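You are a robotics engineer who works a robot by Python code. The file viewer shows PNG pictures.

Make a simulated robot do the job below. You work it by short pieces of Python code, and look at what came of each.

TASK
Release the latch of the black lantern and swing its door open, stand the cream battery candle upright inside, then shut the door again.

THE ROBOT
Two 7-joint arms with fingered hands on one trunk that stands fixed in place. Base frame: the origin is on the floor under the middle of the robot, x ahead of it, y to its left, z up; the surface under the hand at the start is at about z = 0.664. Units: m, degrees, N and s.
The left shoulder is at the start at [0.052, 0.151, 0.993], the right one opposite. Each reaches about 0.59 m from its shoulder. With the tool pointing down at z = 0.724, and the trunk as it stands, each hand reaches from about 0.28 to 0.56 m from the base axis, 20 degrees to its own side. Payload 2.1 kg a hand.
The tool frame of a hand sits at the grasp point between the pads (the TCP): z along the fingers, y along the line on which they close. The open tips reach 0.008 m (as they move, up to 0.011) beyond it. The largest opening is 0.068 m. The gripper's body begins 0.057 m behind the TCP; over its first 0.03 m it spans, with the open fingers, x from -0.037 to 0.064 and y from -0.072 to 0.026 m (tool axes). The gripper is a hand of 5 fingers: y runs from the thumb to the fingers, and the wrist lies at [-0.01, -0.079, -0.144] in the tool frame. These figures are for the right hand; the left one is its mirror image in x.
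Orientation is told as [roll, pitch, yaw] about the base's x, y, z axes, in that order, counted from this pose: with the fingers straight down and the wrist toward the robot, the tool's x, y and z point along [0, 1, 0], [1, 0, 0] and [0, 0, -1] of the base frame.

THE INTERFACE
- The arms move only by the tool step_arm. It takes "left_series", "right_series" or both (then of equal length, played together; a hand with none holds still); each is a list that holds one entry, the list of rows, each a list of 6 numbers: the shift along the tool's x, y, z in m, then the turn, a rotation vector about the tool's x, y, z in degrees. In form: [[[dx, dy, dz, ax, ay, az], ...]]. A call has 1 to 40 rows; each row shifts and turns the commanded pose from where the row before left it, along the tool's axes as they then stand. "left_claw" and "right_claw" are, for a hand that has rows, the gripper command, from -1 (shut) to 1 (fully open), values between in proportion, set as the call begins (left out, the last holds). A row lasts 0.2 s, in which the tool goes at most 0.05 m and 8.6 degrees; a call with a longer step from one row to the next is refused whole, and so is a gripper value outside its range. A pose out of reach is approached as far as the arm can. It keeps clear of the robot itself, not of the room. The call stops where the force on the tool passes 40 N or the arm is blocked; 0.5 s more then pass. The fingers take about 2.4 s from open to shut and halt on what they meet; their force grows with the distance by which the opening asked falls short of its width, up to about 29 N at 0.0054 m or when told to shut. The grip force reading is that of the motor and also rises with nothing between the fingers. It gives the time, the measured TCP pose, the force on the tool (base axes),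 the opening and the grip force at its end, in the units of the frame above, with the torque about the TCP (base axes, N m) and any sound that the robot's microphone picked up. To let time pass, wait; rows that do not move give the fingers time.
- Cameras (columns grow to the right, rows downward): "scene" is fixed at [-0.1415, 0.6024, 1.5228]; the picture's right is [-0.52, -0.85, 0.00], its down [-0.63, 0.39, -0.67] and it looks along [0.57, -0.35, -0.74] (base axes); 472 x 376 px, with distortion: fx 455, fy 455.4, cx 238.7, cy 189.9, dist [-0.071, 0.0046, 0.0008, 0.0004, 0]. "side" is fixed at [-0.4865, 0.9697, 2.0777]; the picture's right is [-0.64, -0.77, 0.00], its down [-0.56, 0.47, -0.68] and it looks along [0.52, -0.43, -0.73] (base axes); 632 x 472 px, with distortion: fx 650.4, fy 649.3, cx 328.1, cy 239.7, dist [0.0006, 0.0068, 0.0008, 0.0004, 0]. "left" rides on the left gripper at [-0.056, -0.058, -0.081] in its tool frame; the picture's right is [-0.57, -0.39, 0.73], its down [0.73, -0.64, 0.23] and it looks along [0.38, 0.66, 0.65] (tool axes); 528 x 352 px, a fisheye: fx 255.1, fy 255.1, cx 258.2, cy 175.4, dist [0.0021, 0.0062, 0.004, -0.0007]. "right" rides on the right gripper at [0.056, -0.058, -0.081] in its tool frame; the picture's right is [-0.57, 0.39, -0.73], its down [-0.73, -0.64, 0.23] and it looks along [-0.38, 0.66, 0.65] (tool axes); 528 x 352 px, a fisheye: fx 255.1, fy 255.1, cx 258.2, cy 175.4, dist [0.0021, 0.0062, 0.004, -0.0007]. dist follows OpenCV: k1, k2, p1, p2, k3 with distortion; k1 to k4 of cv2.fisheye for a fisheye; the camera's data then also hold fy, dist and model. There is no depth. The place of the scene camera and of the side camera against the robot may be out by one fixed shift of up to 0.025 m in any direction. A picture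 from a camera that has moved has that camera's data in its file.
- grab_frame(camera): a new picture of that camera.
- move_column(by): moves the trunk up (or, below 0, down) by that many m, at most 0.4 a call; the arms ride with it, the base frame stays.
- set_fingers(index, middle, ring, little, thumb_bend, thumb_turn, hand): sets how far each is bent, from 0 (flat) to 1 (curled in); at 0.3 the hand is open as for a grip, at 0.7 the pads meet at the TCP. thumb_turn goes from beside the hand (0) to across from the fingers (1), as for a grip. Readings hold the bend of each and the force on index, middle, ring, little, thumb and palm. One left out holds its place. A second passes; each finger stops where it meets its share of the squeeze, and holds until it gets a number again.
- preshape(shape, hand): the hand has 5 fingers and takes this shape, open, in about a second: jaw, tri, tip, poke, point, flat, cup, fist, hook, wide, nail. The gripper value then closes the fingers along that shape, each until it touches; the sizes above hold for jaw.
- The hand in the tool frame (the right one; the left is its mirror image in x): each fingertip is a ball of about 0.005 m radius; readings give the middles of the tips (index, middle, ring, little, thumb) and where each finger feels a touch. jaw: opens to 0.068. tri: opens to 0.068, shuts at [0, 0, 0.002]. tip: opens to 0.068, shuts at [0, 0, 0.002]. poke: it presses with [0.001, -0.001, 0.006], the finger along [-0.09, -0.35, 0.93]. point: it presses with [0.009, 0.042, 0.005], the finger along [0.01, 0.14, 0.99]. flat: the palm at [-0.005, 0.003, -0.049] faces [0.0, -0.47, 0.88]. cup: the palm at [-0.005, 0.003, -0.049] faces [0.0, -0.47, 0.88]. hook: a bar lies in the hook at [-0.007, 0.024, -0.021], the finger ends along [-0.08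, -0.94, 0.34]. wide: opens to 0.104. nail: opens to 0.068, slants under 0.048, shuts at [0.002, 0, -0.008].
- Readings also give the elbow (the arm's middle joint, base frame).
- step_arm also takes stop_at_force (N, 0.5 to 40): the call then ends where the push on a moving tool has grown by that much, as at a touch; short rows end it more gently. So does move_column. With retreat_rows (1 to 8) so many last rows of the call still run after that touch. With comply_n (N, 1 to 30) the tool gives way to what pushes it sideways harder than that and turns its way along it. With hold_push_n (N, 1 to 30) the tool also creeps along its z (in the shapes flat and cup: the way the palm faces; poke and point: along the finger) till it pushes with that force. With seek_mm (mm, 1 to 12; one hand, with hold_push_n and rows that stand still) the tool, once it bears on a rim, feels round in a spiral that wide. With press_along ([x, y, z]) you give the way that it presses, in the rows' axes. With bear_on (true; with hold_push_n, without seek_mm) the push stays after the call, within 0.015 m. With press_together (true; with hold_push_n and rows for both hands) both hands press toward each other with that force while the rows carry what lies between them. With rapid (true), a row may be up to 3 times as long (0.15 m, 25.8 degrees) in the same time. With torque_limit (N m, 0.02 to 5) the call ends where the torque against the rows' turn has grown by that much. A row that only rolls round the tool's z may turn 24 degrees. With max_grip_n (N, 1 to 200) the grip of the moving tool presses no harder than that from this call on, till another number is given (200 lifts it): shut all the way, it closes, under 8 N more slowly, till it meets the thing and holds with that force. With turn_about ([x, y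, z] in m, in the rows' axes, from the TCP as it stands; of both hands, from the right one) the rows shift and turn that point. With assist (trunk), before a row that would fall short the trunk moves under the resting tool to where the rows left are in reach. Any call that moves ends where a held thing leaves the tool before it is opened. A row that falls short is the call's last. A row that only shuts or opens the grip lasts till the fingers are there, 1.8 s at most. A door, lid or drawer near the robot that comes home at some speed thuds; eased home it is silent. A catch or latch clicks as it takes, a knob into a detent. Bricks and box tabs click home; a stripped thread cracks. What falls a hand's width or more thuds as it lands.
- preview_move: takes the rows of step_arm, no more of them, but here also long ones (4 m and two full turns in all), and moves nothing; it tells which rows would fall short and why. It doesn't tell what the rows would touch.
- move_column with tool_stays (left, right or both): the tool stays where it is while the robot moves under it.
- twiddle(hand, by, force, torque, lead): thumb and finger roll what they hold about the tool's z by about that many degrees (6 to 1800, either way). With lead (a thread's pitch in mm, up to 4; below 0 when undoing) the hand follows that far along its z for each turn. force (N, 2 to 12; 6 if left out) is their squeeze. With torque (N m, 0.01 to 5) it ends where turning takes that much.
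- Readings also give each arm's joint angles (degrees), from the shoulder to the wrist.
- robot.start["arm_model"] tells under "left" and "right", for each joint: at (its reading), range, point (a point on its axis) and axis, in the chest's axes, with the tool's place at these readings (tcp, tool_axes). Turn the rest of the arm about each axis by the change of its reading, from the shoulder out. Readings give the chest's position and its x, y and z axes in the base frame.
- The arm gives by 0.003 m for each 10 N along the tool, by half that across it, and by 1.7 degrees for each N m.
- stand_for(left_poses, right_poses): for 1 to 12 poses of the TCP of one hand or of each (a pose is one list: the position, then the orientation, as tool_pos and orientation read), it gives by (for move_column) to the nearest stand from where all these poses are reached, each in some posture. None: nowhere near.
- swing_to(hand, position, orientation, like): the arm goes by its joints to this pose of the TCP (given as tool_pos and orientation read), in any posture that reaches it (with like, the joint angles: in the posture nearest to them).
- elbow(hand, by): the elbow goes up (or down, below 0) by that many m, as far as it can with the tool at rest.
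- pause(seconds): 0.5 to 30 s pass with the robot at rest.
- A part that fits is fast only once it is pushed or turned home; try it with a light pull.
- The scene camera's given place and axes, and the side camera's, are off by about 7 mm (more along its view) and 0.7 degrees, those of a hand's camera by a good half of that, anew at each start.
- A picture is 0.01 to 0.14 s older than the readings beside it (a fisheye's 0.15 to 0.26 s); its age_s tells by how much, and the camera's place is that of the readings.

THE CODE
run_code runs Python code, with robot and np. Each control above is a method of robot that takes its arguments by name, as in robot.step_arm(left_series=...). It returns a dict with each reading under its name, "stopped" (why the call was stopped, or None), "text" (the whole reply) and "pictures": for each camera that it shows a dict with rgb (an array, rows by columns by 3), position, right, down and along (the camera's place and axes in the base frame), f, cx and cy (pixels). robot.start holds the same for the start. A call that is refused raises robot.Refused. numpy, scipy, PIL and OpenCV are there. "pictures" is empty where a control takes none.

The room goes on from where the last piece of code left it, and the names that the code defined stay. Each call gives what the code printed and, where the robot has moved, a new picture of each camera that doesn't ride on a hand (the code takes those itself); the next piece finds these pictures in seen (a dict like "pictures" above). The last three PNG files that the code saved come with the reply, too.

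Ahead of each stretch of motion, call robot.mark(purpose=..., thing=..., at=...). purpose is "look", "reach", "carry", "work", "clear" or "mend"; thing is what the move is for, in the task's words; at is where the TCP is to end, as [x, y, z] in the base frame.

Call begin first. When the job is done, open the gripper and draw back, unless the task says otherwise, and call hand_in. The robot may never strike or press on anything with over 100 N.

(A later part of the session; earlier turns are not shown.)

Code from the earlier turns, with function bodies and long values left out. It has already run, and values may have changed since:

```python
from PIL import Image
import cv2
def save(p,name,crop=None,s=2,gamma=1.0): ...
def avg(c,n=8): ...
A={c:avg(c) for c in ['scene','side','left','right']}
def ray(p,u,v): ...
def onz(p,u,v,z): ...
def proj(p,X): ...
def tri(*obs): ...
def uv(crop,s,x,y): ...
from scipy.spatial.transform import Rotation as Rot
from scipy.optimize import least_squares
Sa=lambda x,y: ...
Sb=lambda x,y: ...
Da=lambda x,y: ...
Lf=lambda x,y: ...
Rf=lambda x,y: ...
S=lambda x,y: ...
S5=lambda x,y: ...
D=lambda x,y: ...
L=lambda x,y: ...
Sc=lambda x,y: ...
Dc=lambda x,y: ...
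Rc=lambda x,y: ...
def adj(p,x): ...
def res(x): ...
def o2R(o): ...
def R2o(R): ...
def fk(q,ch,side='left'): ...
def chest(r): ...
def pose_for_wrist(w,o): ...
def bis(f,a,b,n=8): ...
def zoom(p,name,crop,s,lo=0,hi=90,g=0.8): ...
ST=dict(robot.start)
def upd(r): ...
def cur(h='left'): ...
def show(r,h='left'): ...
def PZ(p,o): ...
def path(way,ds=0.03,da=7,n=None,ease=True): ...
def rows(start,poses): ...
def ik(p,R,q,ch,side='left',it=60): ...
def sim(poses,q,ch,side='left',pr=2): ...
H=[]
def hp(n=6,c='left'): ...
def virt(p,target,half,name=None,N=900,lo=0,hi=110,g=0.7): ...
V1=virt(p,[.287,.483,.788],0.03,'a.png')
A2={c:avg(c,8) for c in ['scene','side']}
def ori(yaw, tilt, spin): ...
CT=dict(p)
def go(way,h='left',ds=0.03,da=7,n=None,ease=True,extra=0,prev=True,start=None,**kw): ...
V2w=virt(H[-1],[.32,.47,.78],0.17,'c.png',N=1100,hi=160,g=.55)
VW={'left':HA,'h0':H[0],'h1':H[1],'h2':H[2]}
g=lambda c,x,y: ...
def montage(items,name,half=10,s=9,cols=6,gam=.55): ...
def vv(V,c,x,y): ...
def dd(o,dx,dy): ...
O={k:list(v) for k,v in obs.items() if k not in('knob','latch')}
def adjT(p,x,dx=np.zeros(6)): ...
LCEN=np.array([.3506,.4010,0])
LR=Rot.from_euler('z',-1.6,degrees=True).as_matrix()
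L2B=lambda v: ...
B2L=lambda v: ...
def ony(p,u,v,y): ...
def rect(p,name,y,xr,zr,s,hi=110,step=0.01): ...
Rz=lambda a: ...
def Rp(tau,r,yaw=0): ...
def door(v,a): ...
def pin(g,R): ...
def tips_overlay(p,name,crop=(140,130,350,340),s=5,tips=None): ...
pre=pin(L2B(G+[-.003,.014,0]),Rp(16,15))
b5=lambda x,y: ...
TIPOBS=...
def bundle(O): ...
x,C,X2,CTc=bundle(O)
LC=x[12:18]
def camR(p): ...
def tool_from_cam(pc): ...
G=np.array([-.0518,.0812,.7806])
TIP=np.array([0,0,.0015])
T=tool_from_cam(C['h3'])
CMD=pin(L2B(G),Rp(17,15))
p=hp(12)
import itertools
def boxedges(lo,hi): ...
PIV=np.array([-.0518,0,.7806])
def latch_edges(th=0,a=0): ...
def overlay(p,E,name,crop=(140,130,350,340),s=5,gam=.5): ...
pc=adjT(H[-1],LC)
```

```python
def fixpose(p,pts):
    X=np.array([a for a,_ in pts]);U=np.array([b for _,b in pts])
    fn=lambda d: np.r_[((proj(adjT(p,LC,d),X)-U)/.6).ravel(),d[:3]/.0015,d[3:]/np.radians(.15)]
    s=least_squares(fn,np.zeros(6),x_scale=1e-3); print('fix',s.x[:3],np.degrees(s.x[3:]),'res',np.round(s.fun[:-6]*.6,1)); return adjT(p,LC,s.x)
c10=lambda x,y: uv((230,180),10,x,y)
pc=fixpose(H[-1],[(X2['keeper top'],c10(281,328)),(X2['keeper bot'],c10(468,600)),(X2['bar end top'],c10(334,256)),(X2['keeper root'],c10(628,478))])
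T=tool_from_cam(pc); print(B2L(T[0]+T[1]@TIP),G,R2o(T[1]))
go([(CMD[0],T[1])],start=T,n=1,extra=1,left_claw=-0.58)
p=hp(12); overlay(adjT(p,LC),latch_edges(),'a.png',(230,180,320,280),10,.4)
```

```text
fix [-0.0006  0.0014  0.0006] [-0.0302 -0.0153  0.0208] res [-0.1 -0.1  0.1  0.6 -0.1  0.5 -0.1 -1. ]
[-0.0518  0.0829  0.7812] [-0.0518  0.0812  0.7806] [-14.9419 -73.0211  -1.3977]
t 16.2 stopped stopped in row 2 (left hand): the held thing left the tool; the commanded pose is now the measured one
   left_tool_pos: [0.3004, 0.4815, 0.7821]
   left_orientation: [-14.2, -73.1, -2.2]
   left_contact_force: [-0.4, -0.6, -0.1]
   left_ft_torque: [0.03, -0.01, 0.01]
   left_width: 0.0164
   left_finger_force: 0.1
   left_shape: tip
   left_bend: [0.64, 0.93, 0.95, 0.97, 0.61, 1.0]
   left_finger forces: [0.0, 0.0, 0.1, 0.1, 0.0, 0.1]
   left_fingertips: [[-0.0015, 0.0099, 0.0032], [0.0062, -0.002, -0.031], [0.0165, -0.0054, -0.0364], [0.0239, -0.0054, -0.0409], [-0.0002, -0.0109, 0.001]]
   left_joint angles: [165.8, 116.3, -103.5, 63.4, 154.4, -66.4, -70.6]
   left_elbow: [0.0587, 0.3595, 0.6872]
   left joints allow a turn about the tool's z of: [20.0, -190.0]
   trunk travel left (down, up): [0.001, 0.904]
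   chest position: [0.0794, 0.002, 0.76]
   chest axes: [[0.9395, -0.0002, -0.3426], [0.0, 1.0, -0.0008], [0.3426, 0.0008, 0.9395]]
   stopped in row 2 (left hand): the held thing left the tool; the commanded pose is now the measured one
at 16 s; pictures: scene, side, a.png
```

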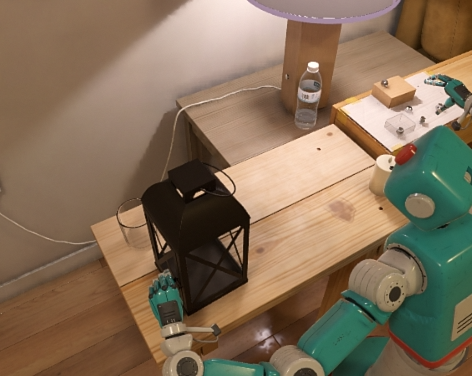

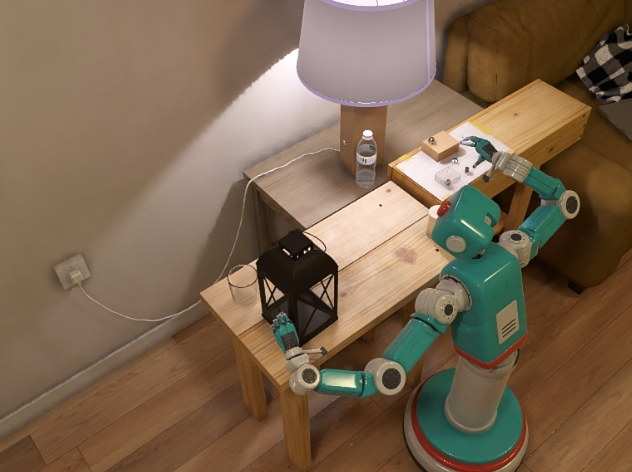

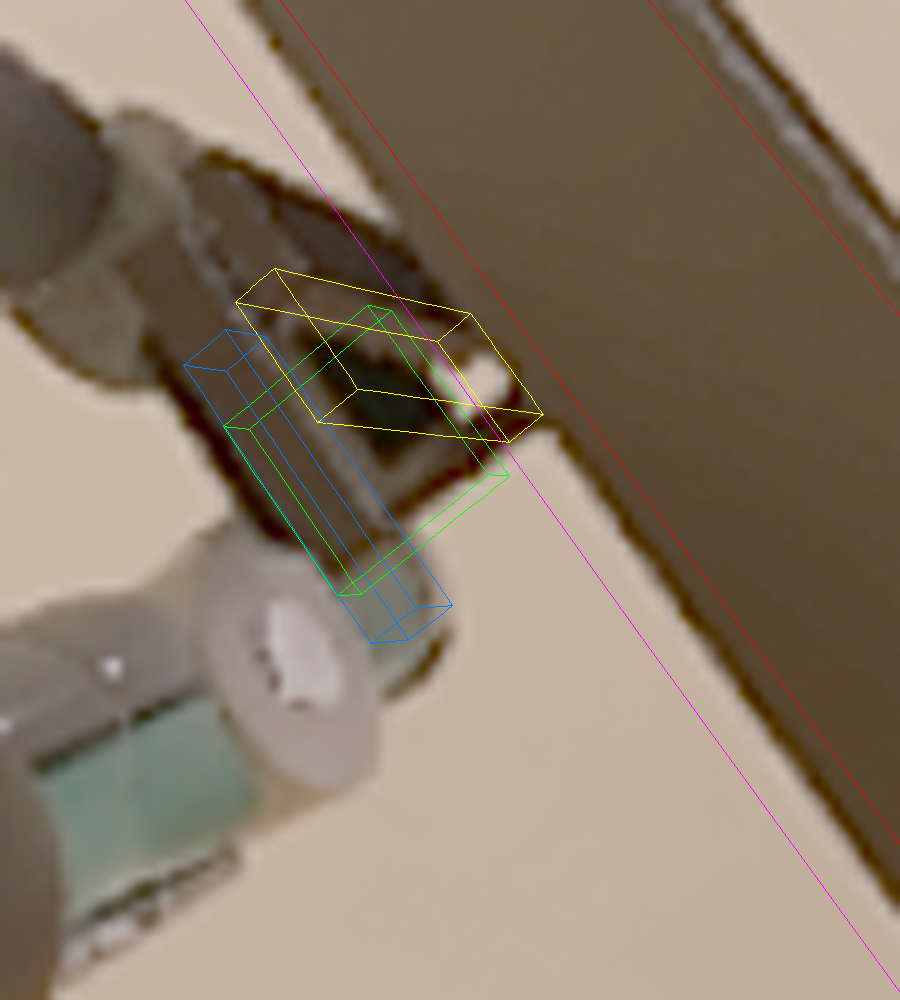

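```python
p=hp(12); save(p,'l.png',None,2,.5); A3={c:avg(c,8) for c in ['scene','side']}
def blend(a,b,name,crop,s=5):
    ga=(a['rgb'].mean(2)/255)**.5;gb=(b['rgb'].mean(2)/255)**.5
    save(np.dstack([ga,gb,gb])*255,name,crop,s)
blend(A2['scene'],A3['scene'],'s.png',(110,145,270,325),6)
overlay(adjT(p,LC),[],'b.png',(215,170,315,280),9,.4)
```

```text
at 16 s; pictures: l.png, s.png, b.png
```

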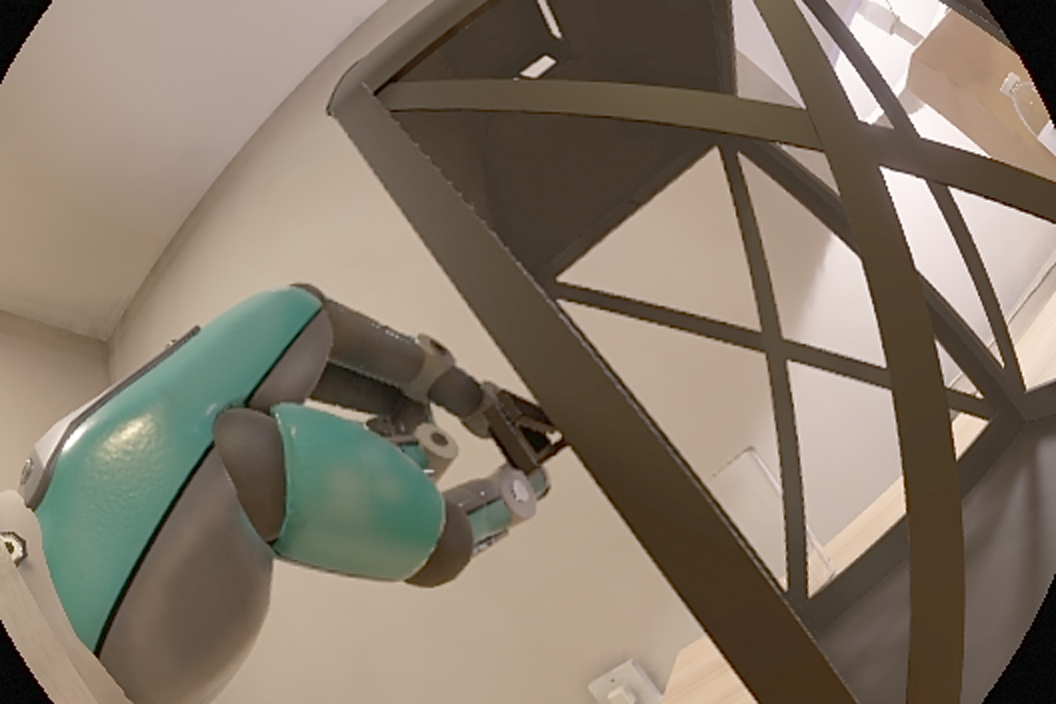

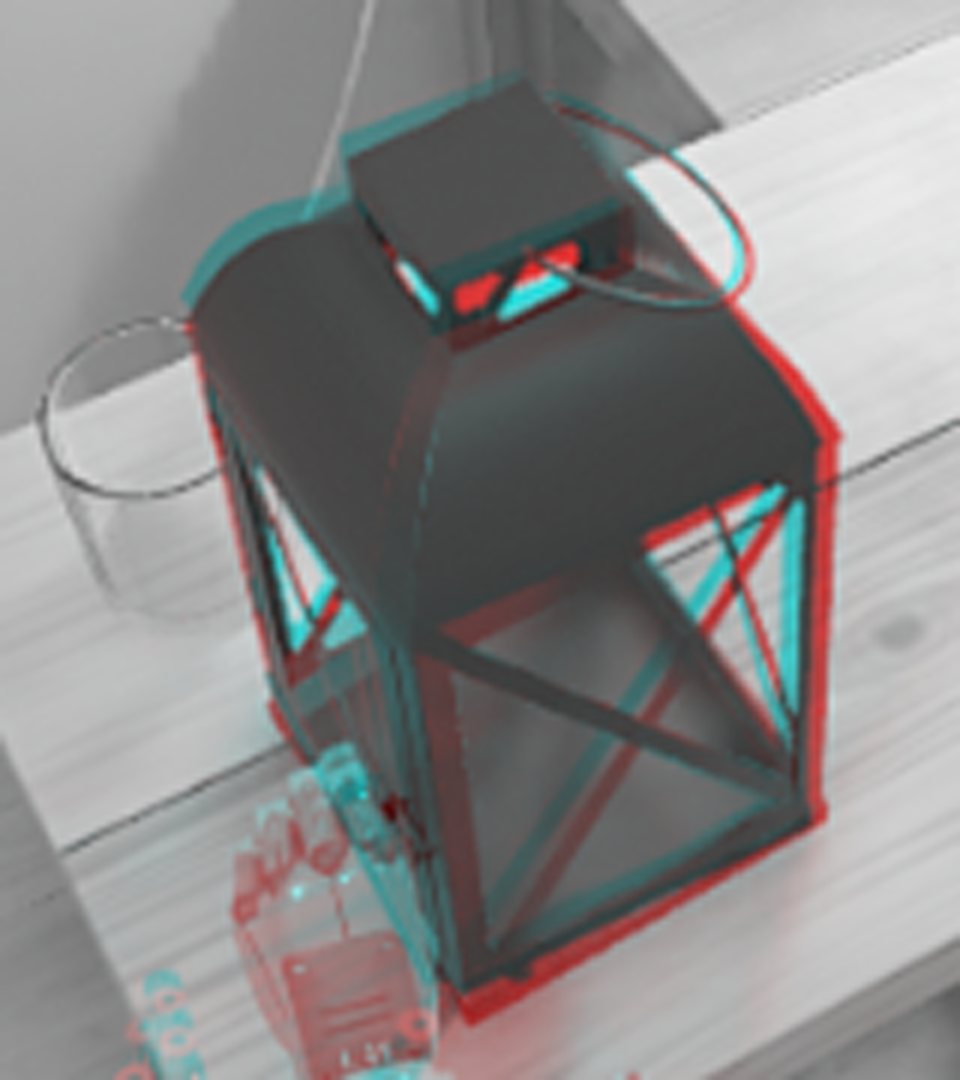

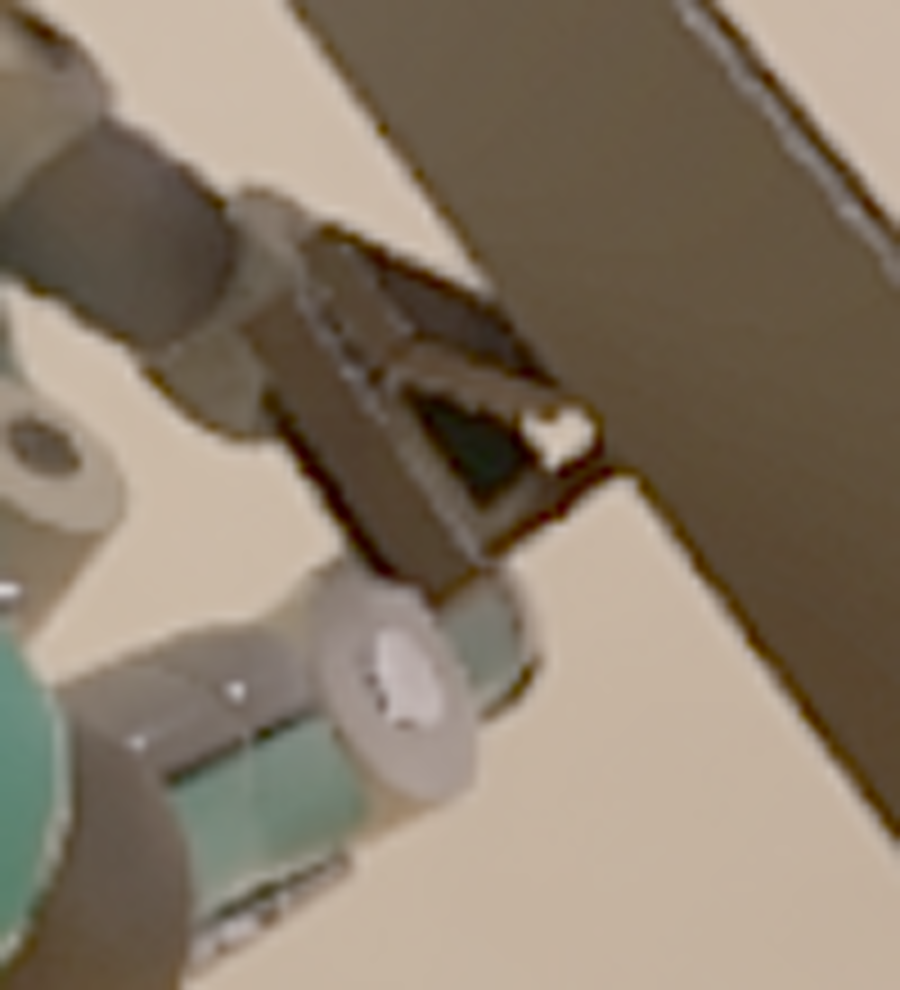

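```python
LP={n:B2L(X2[n]) for n in ['t_bnl','t_bnr','t_bfl','t_bfr','tnr','tnl','tfl','tfr','capfl','keeper top','keeper bot','keeper root','bar end top','tab top outer','tab bot outer','tabc','pivot','hingelo']}
LCEN0=LCEN.copy(); LR0=LR.copy()
def withpose(c,p): q=dict(C[c]); q['rgb']=p['rgb']; return q
def track(pa,pb,u,v,half=5,srch=8):
    ga=cv2.resize(((pa['rgb'].mean(2)/255)**.5).astype(np.float32),None,fx=5,fy=5,interpolation=cv2.INTER_CUBIC)
    gb=cv2.resize(((pb['rgb'].mean(2)/255)**.5).astype(np.float32),None,fx=5,fy=5,interpolation=cv2.INTER_CUBIC)
    U,V=int(round(u*5+2)),int(round(v*5+2));h=half*5;s=srch*5
    m=cv2.matchTemplate(gb[V-h-s:V+h+s,U-h-s:U+h+s],ga[V-h:V+h,U-h:U+h],cv2.TM_CCOEFF_NORMED)
    _,sc,_,loc=cv2.minMaxLoc(m); return u+(loc[0]-s)/5,v+(loc[1]-s)/5,sc
def lantern_pose(An,hand=None,thr=.96,full=False):
    ob=[]
    for c in('scene','side'):
        for n in['t_bnl','t_bnr','t_bfl','tnr','tfl','capfl']:
            u,v=proj(C[c],X2[n])[0];u2,v2,sc=track(A2[c],An[c],u,v,4 if c=='side' else 5,12)
            print(c,n,np.round([u2-u,v2-v,sc],2),end='; ')
            if sc>thr: ob.append((C[c],LP[n],(u2,v2)))
    def fn(d):
        R=Rz(d[2])@(Rot.from_euler('xy',d[9:11],degrees=True).as_matrix() if full else np.eye(3))
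        T=lambda v:R@(v-[0,0,.6636])+[d[0],d[1],.6636+(d[11] if full else 0)]
        r=[(proj(p,T(X))[0]-U)/.3 for p,X,U in ob]
        if hand:
            pc=adjT(hand[0],LC,d[3:9]); r+=[(proj(pc,T(LP[n]))[0]-U)/.7 for n,U in hand[1]]
        return np.r_[np.ravel(r),d[3:6]/.001,d[6:9]/np.radians(.15),d[9:]*.01]
    s=least_squares(fn,np.r_[LCEN[:2],-1.6,np.zeros(9)],loss='soft_l1',x_scale=[1e-3,1e-3,1]+[1e-3]*6+[1,1,1e-3]); print('\n',s.x,np.round(s.fun,1)); return s.x
c9=lambda x,y: uv((215,170),9,x,y)
hand=(H[-1],[('keeper top',c9(258,312)),('bar end top',c9(312,235)),('keeper root',c9(627,468)),('tnl',g('h',327,112)[1:])])
lantern_pose(A3,hand,full=True)
d=lantern_pose(A3,hand)
LCEN=np.array([d[0],d[1],0]);LR=Rz(d[2])
pc=adjT(H[-1],LC,d[3:9]); T=tool_from_cam(pc)
print('tips local',B2L(np.array(ST['left_fingertips'])[[0,4]]@T[1].T+T[0]))
overlay(pc,latch_edges(),'b.png',(215,170,315,280),9,.4)
```

```text
scene t_bnl [3.2  4.6  0.78]; scene t_bnr [ 2.6  -0.6   0.99]; scene t_bfl [0.4  4.8  0.99]; scene tnr [ 3.2  -1.    0.99]; scene tfl [0.4  5.   0.96]; scene capfl [1.4  3.4  0.91]; side t_bnl [8.6  0.4  0.83]; side t_bnr [ 2.   -0.6   0.99]; side t_bfl [1.   3.4  0.99]; side tnr [ 2. -1.  1.]; side tfl [ 3.2  -2.4   0.87]; side capfl [1.4  2.4  0.95]; 
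 [ 0.3439  0.4007  2.3249  0.0007 -0.0011  0.0007  0.0004 -0.0004 -0.0005
  0.0744  0.1638  0.0002] [ 0.1  0.1 -0.3 -0.1 -0.4  0.2 -0.1 -0.3  0.5  0.5  0.3  0.3  0.5  0.
  0.8  1.2 -1.8 -1.6 -0.1 -0.3  0.7 -1.1  0.7  0.1 -0.2 -0.2  0.   0.
  0. ]
scene t_bnl [3.2  4.6  0.78]; scene t_bnr [ 2.6  -0.6   0.99]; scene t_bfl [0.4  4.8  0.99]; scene tnr [ 3.2  -1.    0.99]; scene tfl [0.4  5.   0.96]; scene capfl [1.4  3.4  0.91]; side t_bnl [8.6  0.4  0.83]; side t_bnr [ 2.   -0.6   0.99]; side t_bfl [1.   3.4  0.99]; side tnr [ 2. -1.  1.]; side tfl [ 3.2  -2.4   0.87]; side capfl [1.4  2.4  0.95]; 
 [ 0.3443  0.4005  2.4435  0.0004 -0.0013  0.0002 -0.     -0.0007 -0.0006
  0.      0.      0.    ] [ 0.  -0.4 -0.4 -0.2 -0.3  0.8 -0.2 -0.6  0.4  0.5  0.4  0.7  0.6  0.1
  0.9  1.3 -1.6 -1.6 -0.4 -0.3  0.4 -1.3  0.2 -0.  -0.3 -0.2  0.   0.
  0. ]
tips local [[-0.0345  0.0805  0.7896]
 [-0.0421  0.0828  0.7702]]
at 16 s; pictures: b.png
```

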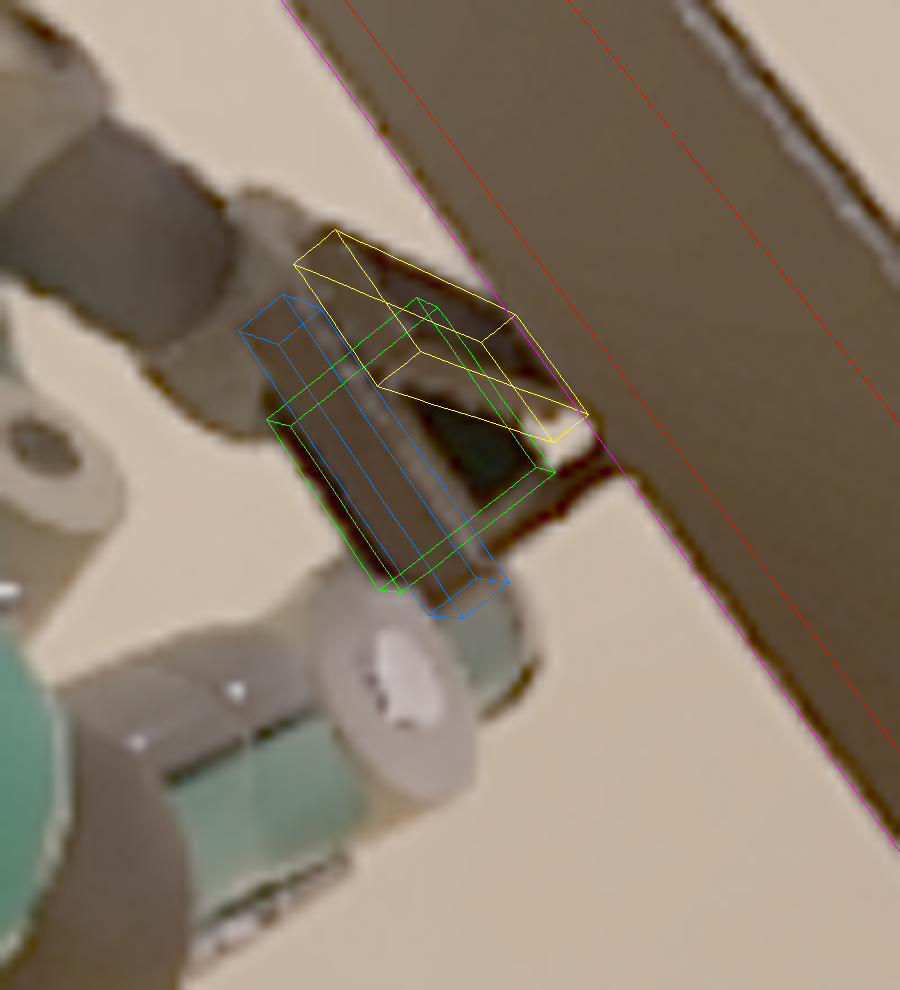

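```python
def shift(dl,n=2,extra=0,**kw):
    R=cur()[1]; d=R.T@(LR@np.array(dl))/n
    r=robot.step_arm(left_series=[[[*map(float,d),0,0,0]]*n+[[0]*6]*extra],**kw); return r
def brief(r):
    upd(r); print('t',r['clock'],r['stopped'],{k[5:]:r[k] for k in r if k.startswith('left_') and k[5:] in('tool_pos','orientation','contact_force','ft_torque','width','finger_force','finger forces','bend')})
    for l in r['text'].split('\n'):
        if any(w in l for w in('sound','touch','mean','click','thud','short')): print('  ',l)
robot.mark(purpose='work',thing='latch of the black lantern',at=L2B(G).tolist())
R=cur()[1]; st=lambda v:[*map(float,R.T@(LR@np.array(v))),0,0,0]
r=robot.step_arm(left_series=[[st([-.003,0,.0015]),st([-.002,0,.001]),st([-.0015,0,.0003]),st([-.0015,0,0]),[0]*6,[0]*6]],stop_at_force=4,max_grip_n=4); brief(r)
p=hp(10); overlay(adjT(p,LC),latch_edges(),'b.png',(215,150,325,280),8,.4)
```

```text
t 17.7 None {'tool_pos': [0.2934, 0.4814, 0.7841], 'orientation': [-14.2, -73.2, -2.0], 'contact_force': [-0.1, 0.5, -0.9], 'ft_torque': [0.01, 0.02, 0.03], 'width': 0.0165, 'finger_force': 0.1, 'bend': [0.62, 0.92, 0.95, 0.97, 0.6, 1.0], 'finger forces': [0.0, 0.1, 0.0, 0.1, 0.0, 0.0]}
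   left_mean force: [0.12, -0.25, -0.17]
   right_mean force: [0.08, 0.37, 0.0]
at 18 s; pictures: scene, side, b.png
```

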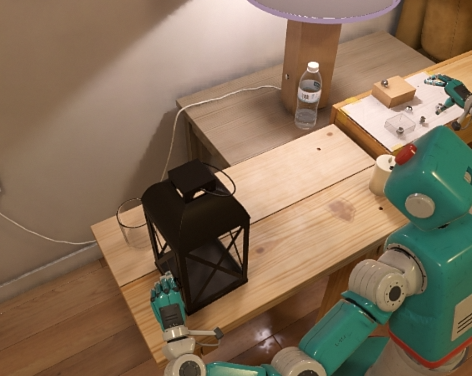

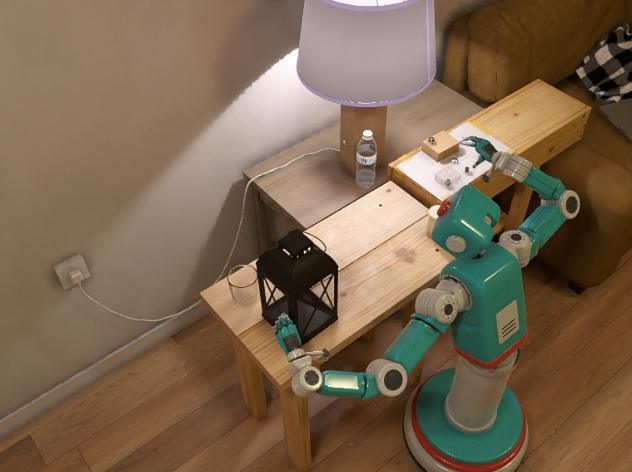

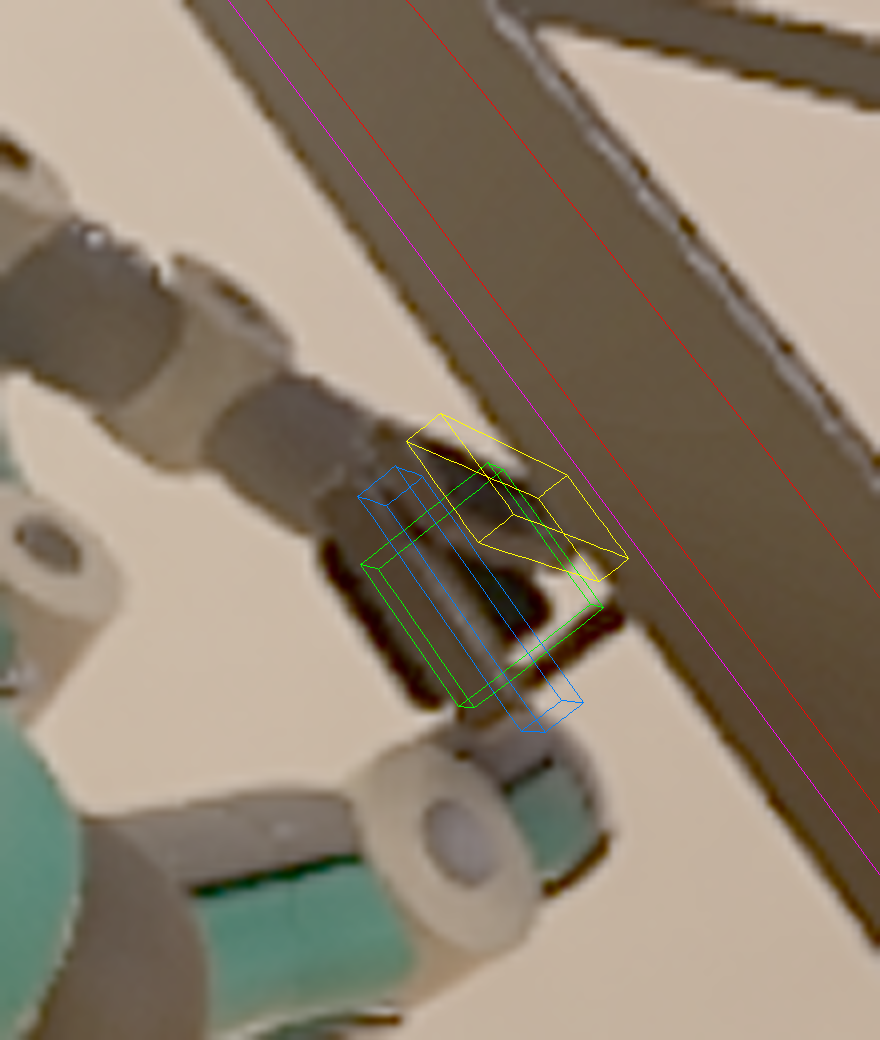

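```python
print(r['text'])
overlay(H[-1],[],'b.png',(235,185,315,275),11,.35); save(H[-1],'l.png',None,2,.5)
A4={c:avg(c,6) for c in ['scene','side']}; lantern_pose(A4)
```

```text
clock: 17.7
left_tool_pos: [0.2934, 0.4814, 0.7841]
left_orientation: [-14.2, -73.2, -2.0]
left_contact_force: [-0.1, 0.5, -0.9]
left_mean force: [0.12, -0.25, -0.17]
left_ft_torque: [0.01, 0.02, 0.03]
left_width: 0.0165
left_finger_force: 0.1
left_shape: tip
left_bend: [0.62, 0.92, 0.95, 0.97, 0.6, 1.0]
left_finger forces: [0.0, 0.1, 0.0, 0.1, 0.0, 0.0]
left_fingertips: [[0.0003, 0.0116, 0.0022], [0.0062, -0.002, -0.031], [0.0165, -0.0054, -0.0364], [0.0239, -0.0054, -0.0409], [-0.0003, -0.0131, 0.003]]
left_joint angles: [164.6, 117.2, -101.0, 64.2, 153.7, -67.2, -69.3]
left_elbow: [0.0537, 0.3568, 0.6883]
right_tool_pos: [0.3684, -0.2411, 0.8647]
right_orientation: [-0.1, -45.0, 0.2]
right_contact_force: [-0.2, -0.1, -1.0]
right_mean force: [0.08, 0.37, 0.0]
right_ft_torque: [0.0, 0.0, -0.04]
right_width: 0.0678
right_finger_force: 0.1
right_shape: jaw
right_bend: [0.3, 0.3, 0.3, 0.3, 0.3, 0.97]
right_finger forces: [0.0, 0.0, 0.0, 0.0, 0.0, 0.0]
right_fingertips: [[0.0035, 0.038, 0.0019], [-0.0077, 0.0385, 0.003], [-0.0175, 0.04, -0.0005], [-0.0286, 0.0364, -0.0114], [0.0005, -0.0392, 0.0012]]
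right_joint angles: [103.2, 88.8, -28.4, 131.7, -109.8, 70.9, -134.7]
right_elbow: [0.1132, -0.3673, 0.7749]
left joints allow a turn about the tool's z of: [20.0, -200.0]
trunk travel left (down, up): [0.001, 0.904]
chest position: [0.0793, 0.002, 0.76]
chest axes: [[0.9395, -0.0003, -0.3426], [0.0, 1.0, -0.0008], [0.3426, 0.0007, 0.9395]]
scene t_bnl [5.8  3.   0.78]; scene t_bnr [ 2.6  -0.6   0.99]; scene t_bfl [0.4  4.8  0.99]; scene tnr [ 3.2  -1.    0.99]; scene tfl [0.4  5.   0.96]; scene capfl [1.4  3.4  0.91]; side t_bnl [6.4  1.6  0.85]; side t_bnr [ 2.   -0.6   0.99]; side t_bfl [1.2  3.6  0.99]; side tnr [ 2. -1.  1.]; side tfl [ 3.2  -2.4   0.87]; side capfl [1.4  2.4  0.95]; 
 [0.3442 0.4005 2.4963 0.     0.     0.     0.     0.     0.     0.
 0.     0.    ] [ 0.2 -0.6 -0.3 -0.1 -0.1  0.7 -0.1 -0.7 -0.2 -0.1  0.6  0.6  0.   0.
  0.   0.   0.   0.   0.   0.   0. ]
at 18 s; pictures: b.png, l.png
```

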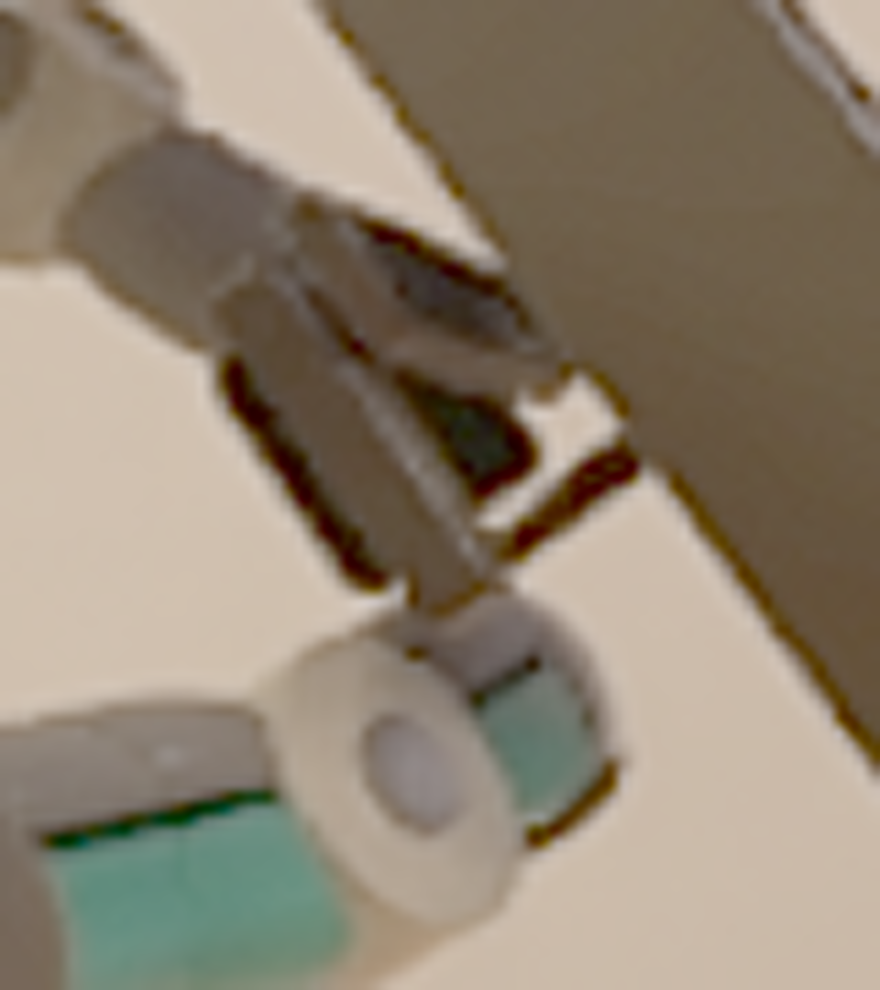

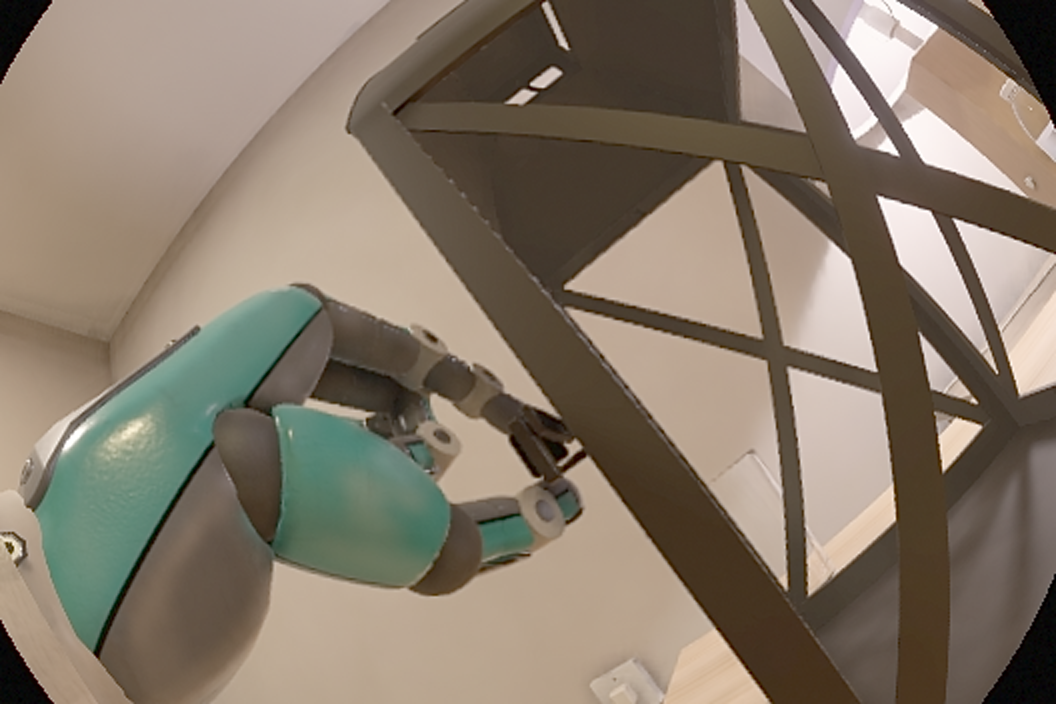

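```python
c11=lambda x,y: uv((235,185),11,x,y)
pc=fixpose(H[-1],[(L2B(LP[n]),U) for n,U in [('keeper top',c11(228,300)),('keeper bot',c11(435,603)),('bar end top',c11(292,205)),('keeper root',c11(645,452)),('tnl',g('h',346,129)[1:]),('tab top outer',c11(215,366)),('tab bot outer',c11(360,592))]])
T=tool_from_cam(pc); print('tcp local',B2L(T[0]),'tips local',B2L(np.array([[0,.012,.0025],[0,-.0131,.002]])@T[1].T+T[0]))
```

```text
fix [ 0.0005 -0.002  -0.0011] [-0.0014  0.0275  0.0471] res [ 0.3 -1.5  1.3  0.4  0.4  0.1 -0.8 -0.2  0.1 -0.1 -0.4  1.8 -1.  -0.4]
tcp local [-0.0478  0.0833  0.7823] tips local [[-0.042   0.0823  0.7931]
 [-0.0498  0.0829  0.7692]]
at 18 s; pictures: none, as the robot has not moved
```

```python
IDX=np.array([0,.019,.003]); Rw=Rp(20,21)
def at(pl,R=None,tip=None):
    R=Rw if R is None else R; tip=IDX if tip is None else tip
    return (L2B(pl)-R@tip,R)
w=[at([-.054,.0835,.796]),at([-.0615,.0828,.7895])]
robot.mark(purpose='mend',thing='latch of the black lantern',at=w[-1][0].tolist())
go(w,start=T,n=5,left_claw=-0.24)
p=hp(10); overlay(p,[],'b.png',(235,155,325,265),10,.35); overlay(adjT(p,LC),latch_edges(),'a.png',(235,155,325,265),10,.35)
```

```text
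t 19.2 stopped None
   left_tool_pos: [0.2684, 0.4811, 0.7727]
   left_orientation: [-20.1, -70.2, 1.5]
   left_contact_force: [-0.2, -0.8, -0.3]
   left_ft_torque: [0.01, 0.01, 0.01]
   left_width: 0.028
   left_finger_force: 0.0
   left_shape: tip
   left_bend: [0.55, 0.92, 0.95, 0.97, 0.53, 1.0]
   left_finger forces: [0.0, 0.0, 0.0, 0.0, 0.0, 0.0]
   left_fingertips: [[-0.0004, 0.0165, 0.0017], [0.0062, -0.002, -0.031], [0.0165, -0.0054, -0.0364], [0.0239, -0.0054, -0.0409], [-0.0002, -0.0192, 0.0022]]
   left_joint angles: [160.5, 119.4, -95.9, 63.1, 152.3, -73.0, -65.3]
   left_elbow: [0.046, 0.3531, 0.6883]
   left joints allow a turn about the tool's z of: [30.0, -200.0]
   trunk travel left (down, up): [0.001, 0.904]
   chest position: [0.0792, 0.002, 0.76]
   chest axes: [[0.9395, -0.0003, -0.3424], [0.0, 1.0, -0.0008], [0.3424, 0.0007, 0.9395]]
at 19 s; pictures: scene, side, b.png, a.png
```

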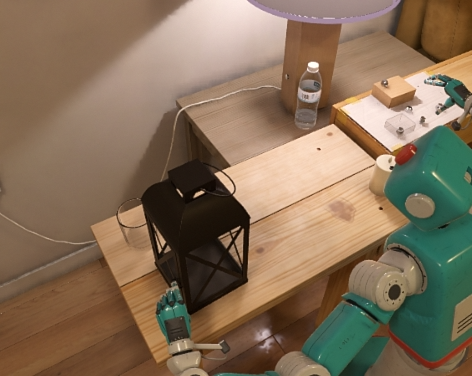

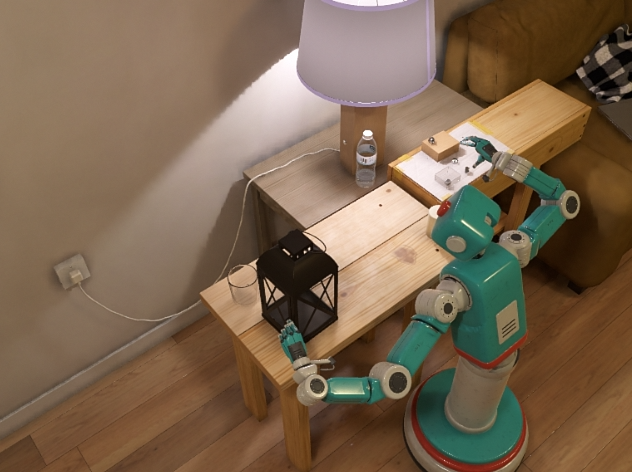

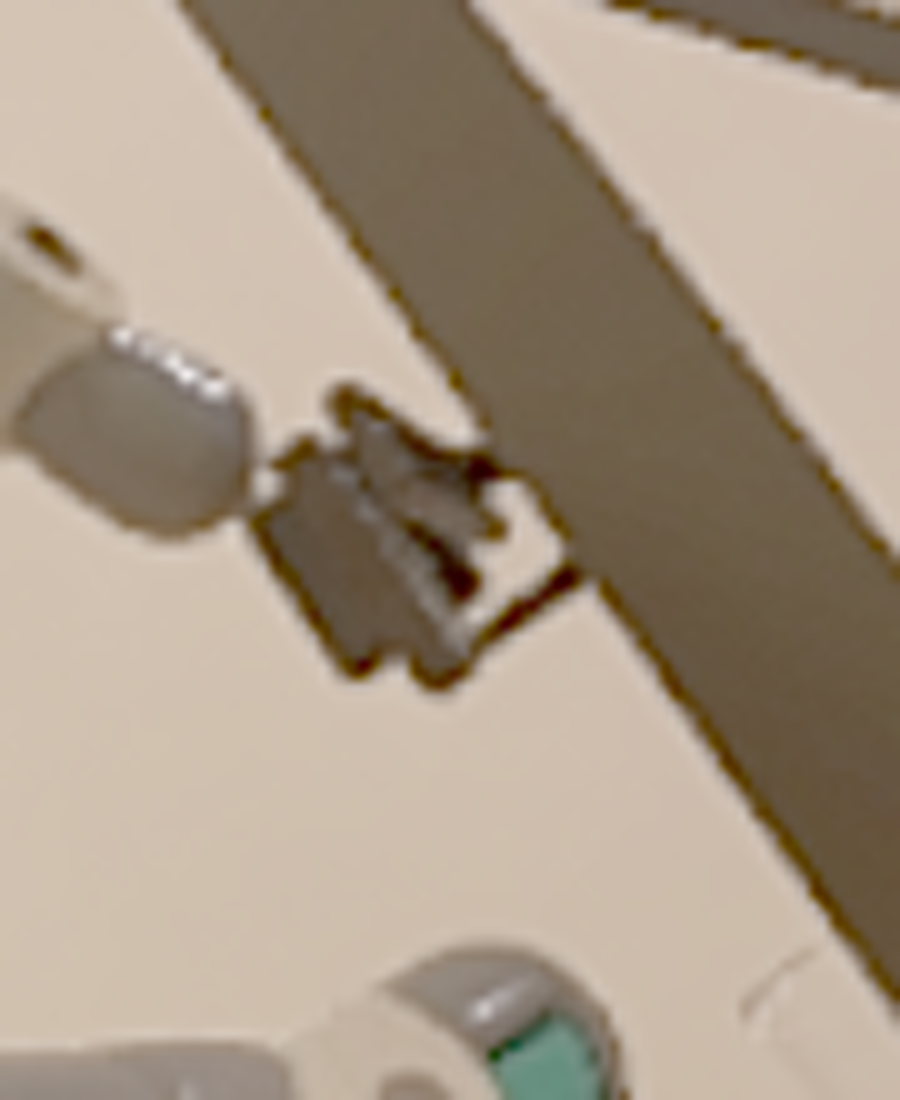

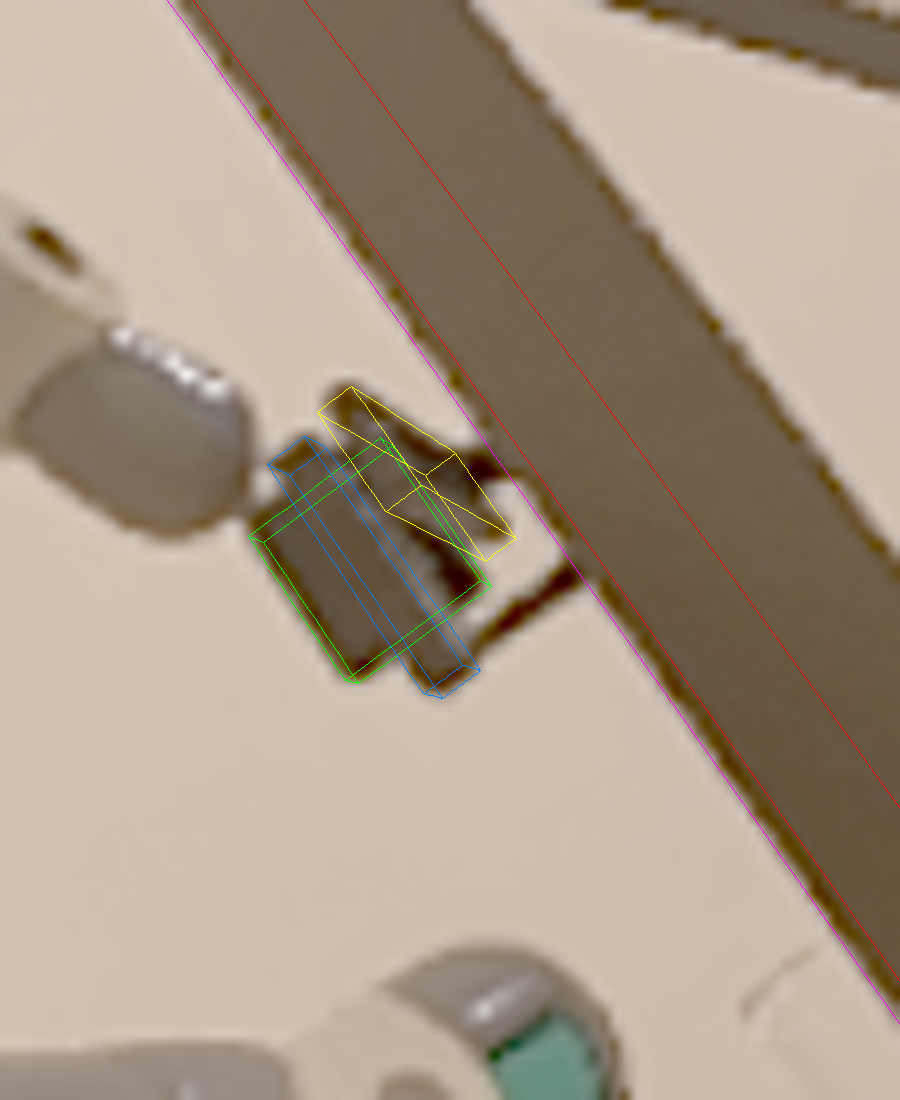

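```python
cc=lambda x,y: uv((235,155),10,x,y)
pc=fixpose(H[-1],[(L2B(LP[n]),U) for n,U in [('keeper top',cc(290,449)),('keeper bot',cc(442,680)),('bar end top',cc(338,389)),('keeper root',cc(583,572)),('tab top outer',cc(248,521)),('tab bot outer',cc(348,675))]])
T=tool_from_cam(pc)
def tip_from_px(u,v,nom):
    o,d=ray(CTc,u,v); return o+d*((np.array(nom)-o)@d)
IDX=tip_from_px(*cc(163,445),[0,.017,.0025]); print(IDX,B2L(T[0]+T[1]@IDX))
```

```text
fix [0.0006 0.0003 0.0002] [-0.0194  0.0066  0.0166] res [ 0.  -0.2  0.4 -0.2  0.2  0.3 -0.4 -0.2 -0.2  0.5 -0.   0. ]
[-0.0002  0.0178  0.0019] [-0.064   0.0825  0.7882]
at 19 s; pictures: none, as the robot has not moved
```

```python
robot.mark(purpose='work',thing='latch of the black lantern',at=at([-.0545,.0818,.7875])[0].tolist())
r=shift([.0095,-.0007,-.0007],n=5,extra=2,stop_at_force=5); brief(r)
p=hp(8); overlay(p,[],'b.png',(225,155,315,265),10,.35); overlay(adjT(p,LC),latch_edges(),'a.png',(225,155,315,265),10,.35)
```

```text
t 20.7 None {'tool_pos': [0.2809, 0.48, 0.7731], 'orientation': [-20.0, -70.2, 1.3], 'contact_force': [-0.5, -0.7, 0.5], 'ft_torque': [0.01, -0.04, -0.01], 'width': 0.0244, 'finger_force': 0.2, 'bend': [0.53, 0.92, 0.95, 0.97, 0.53, 1.0], 'finger forces': [0.5, 0.0, 0.1, 0.1, 0.1, 0.0]}
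   left_mean force: [-0.02, 0.28, 0.41]
   left_touch: [[0.0008, 0.0147, 0.0062], -, -, -, -]
   right_mean force: [0.06, 0.17, 0.62]
at 21 s; pictures: scene, side, b.png, a.png
```

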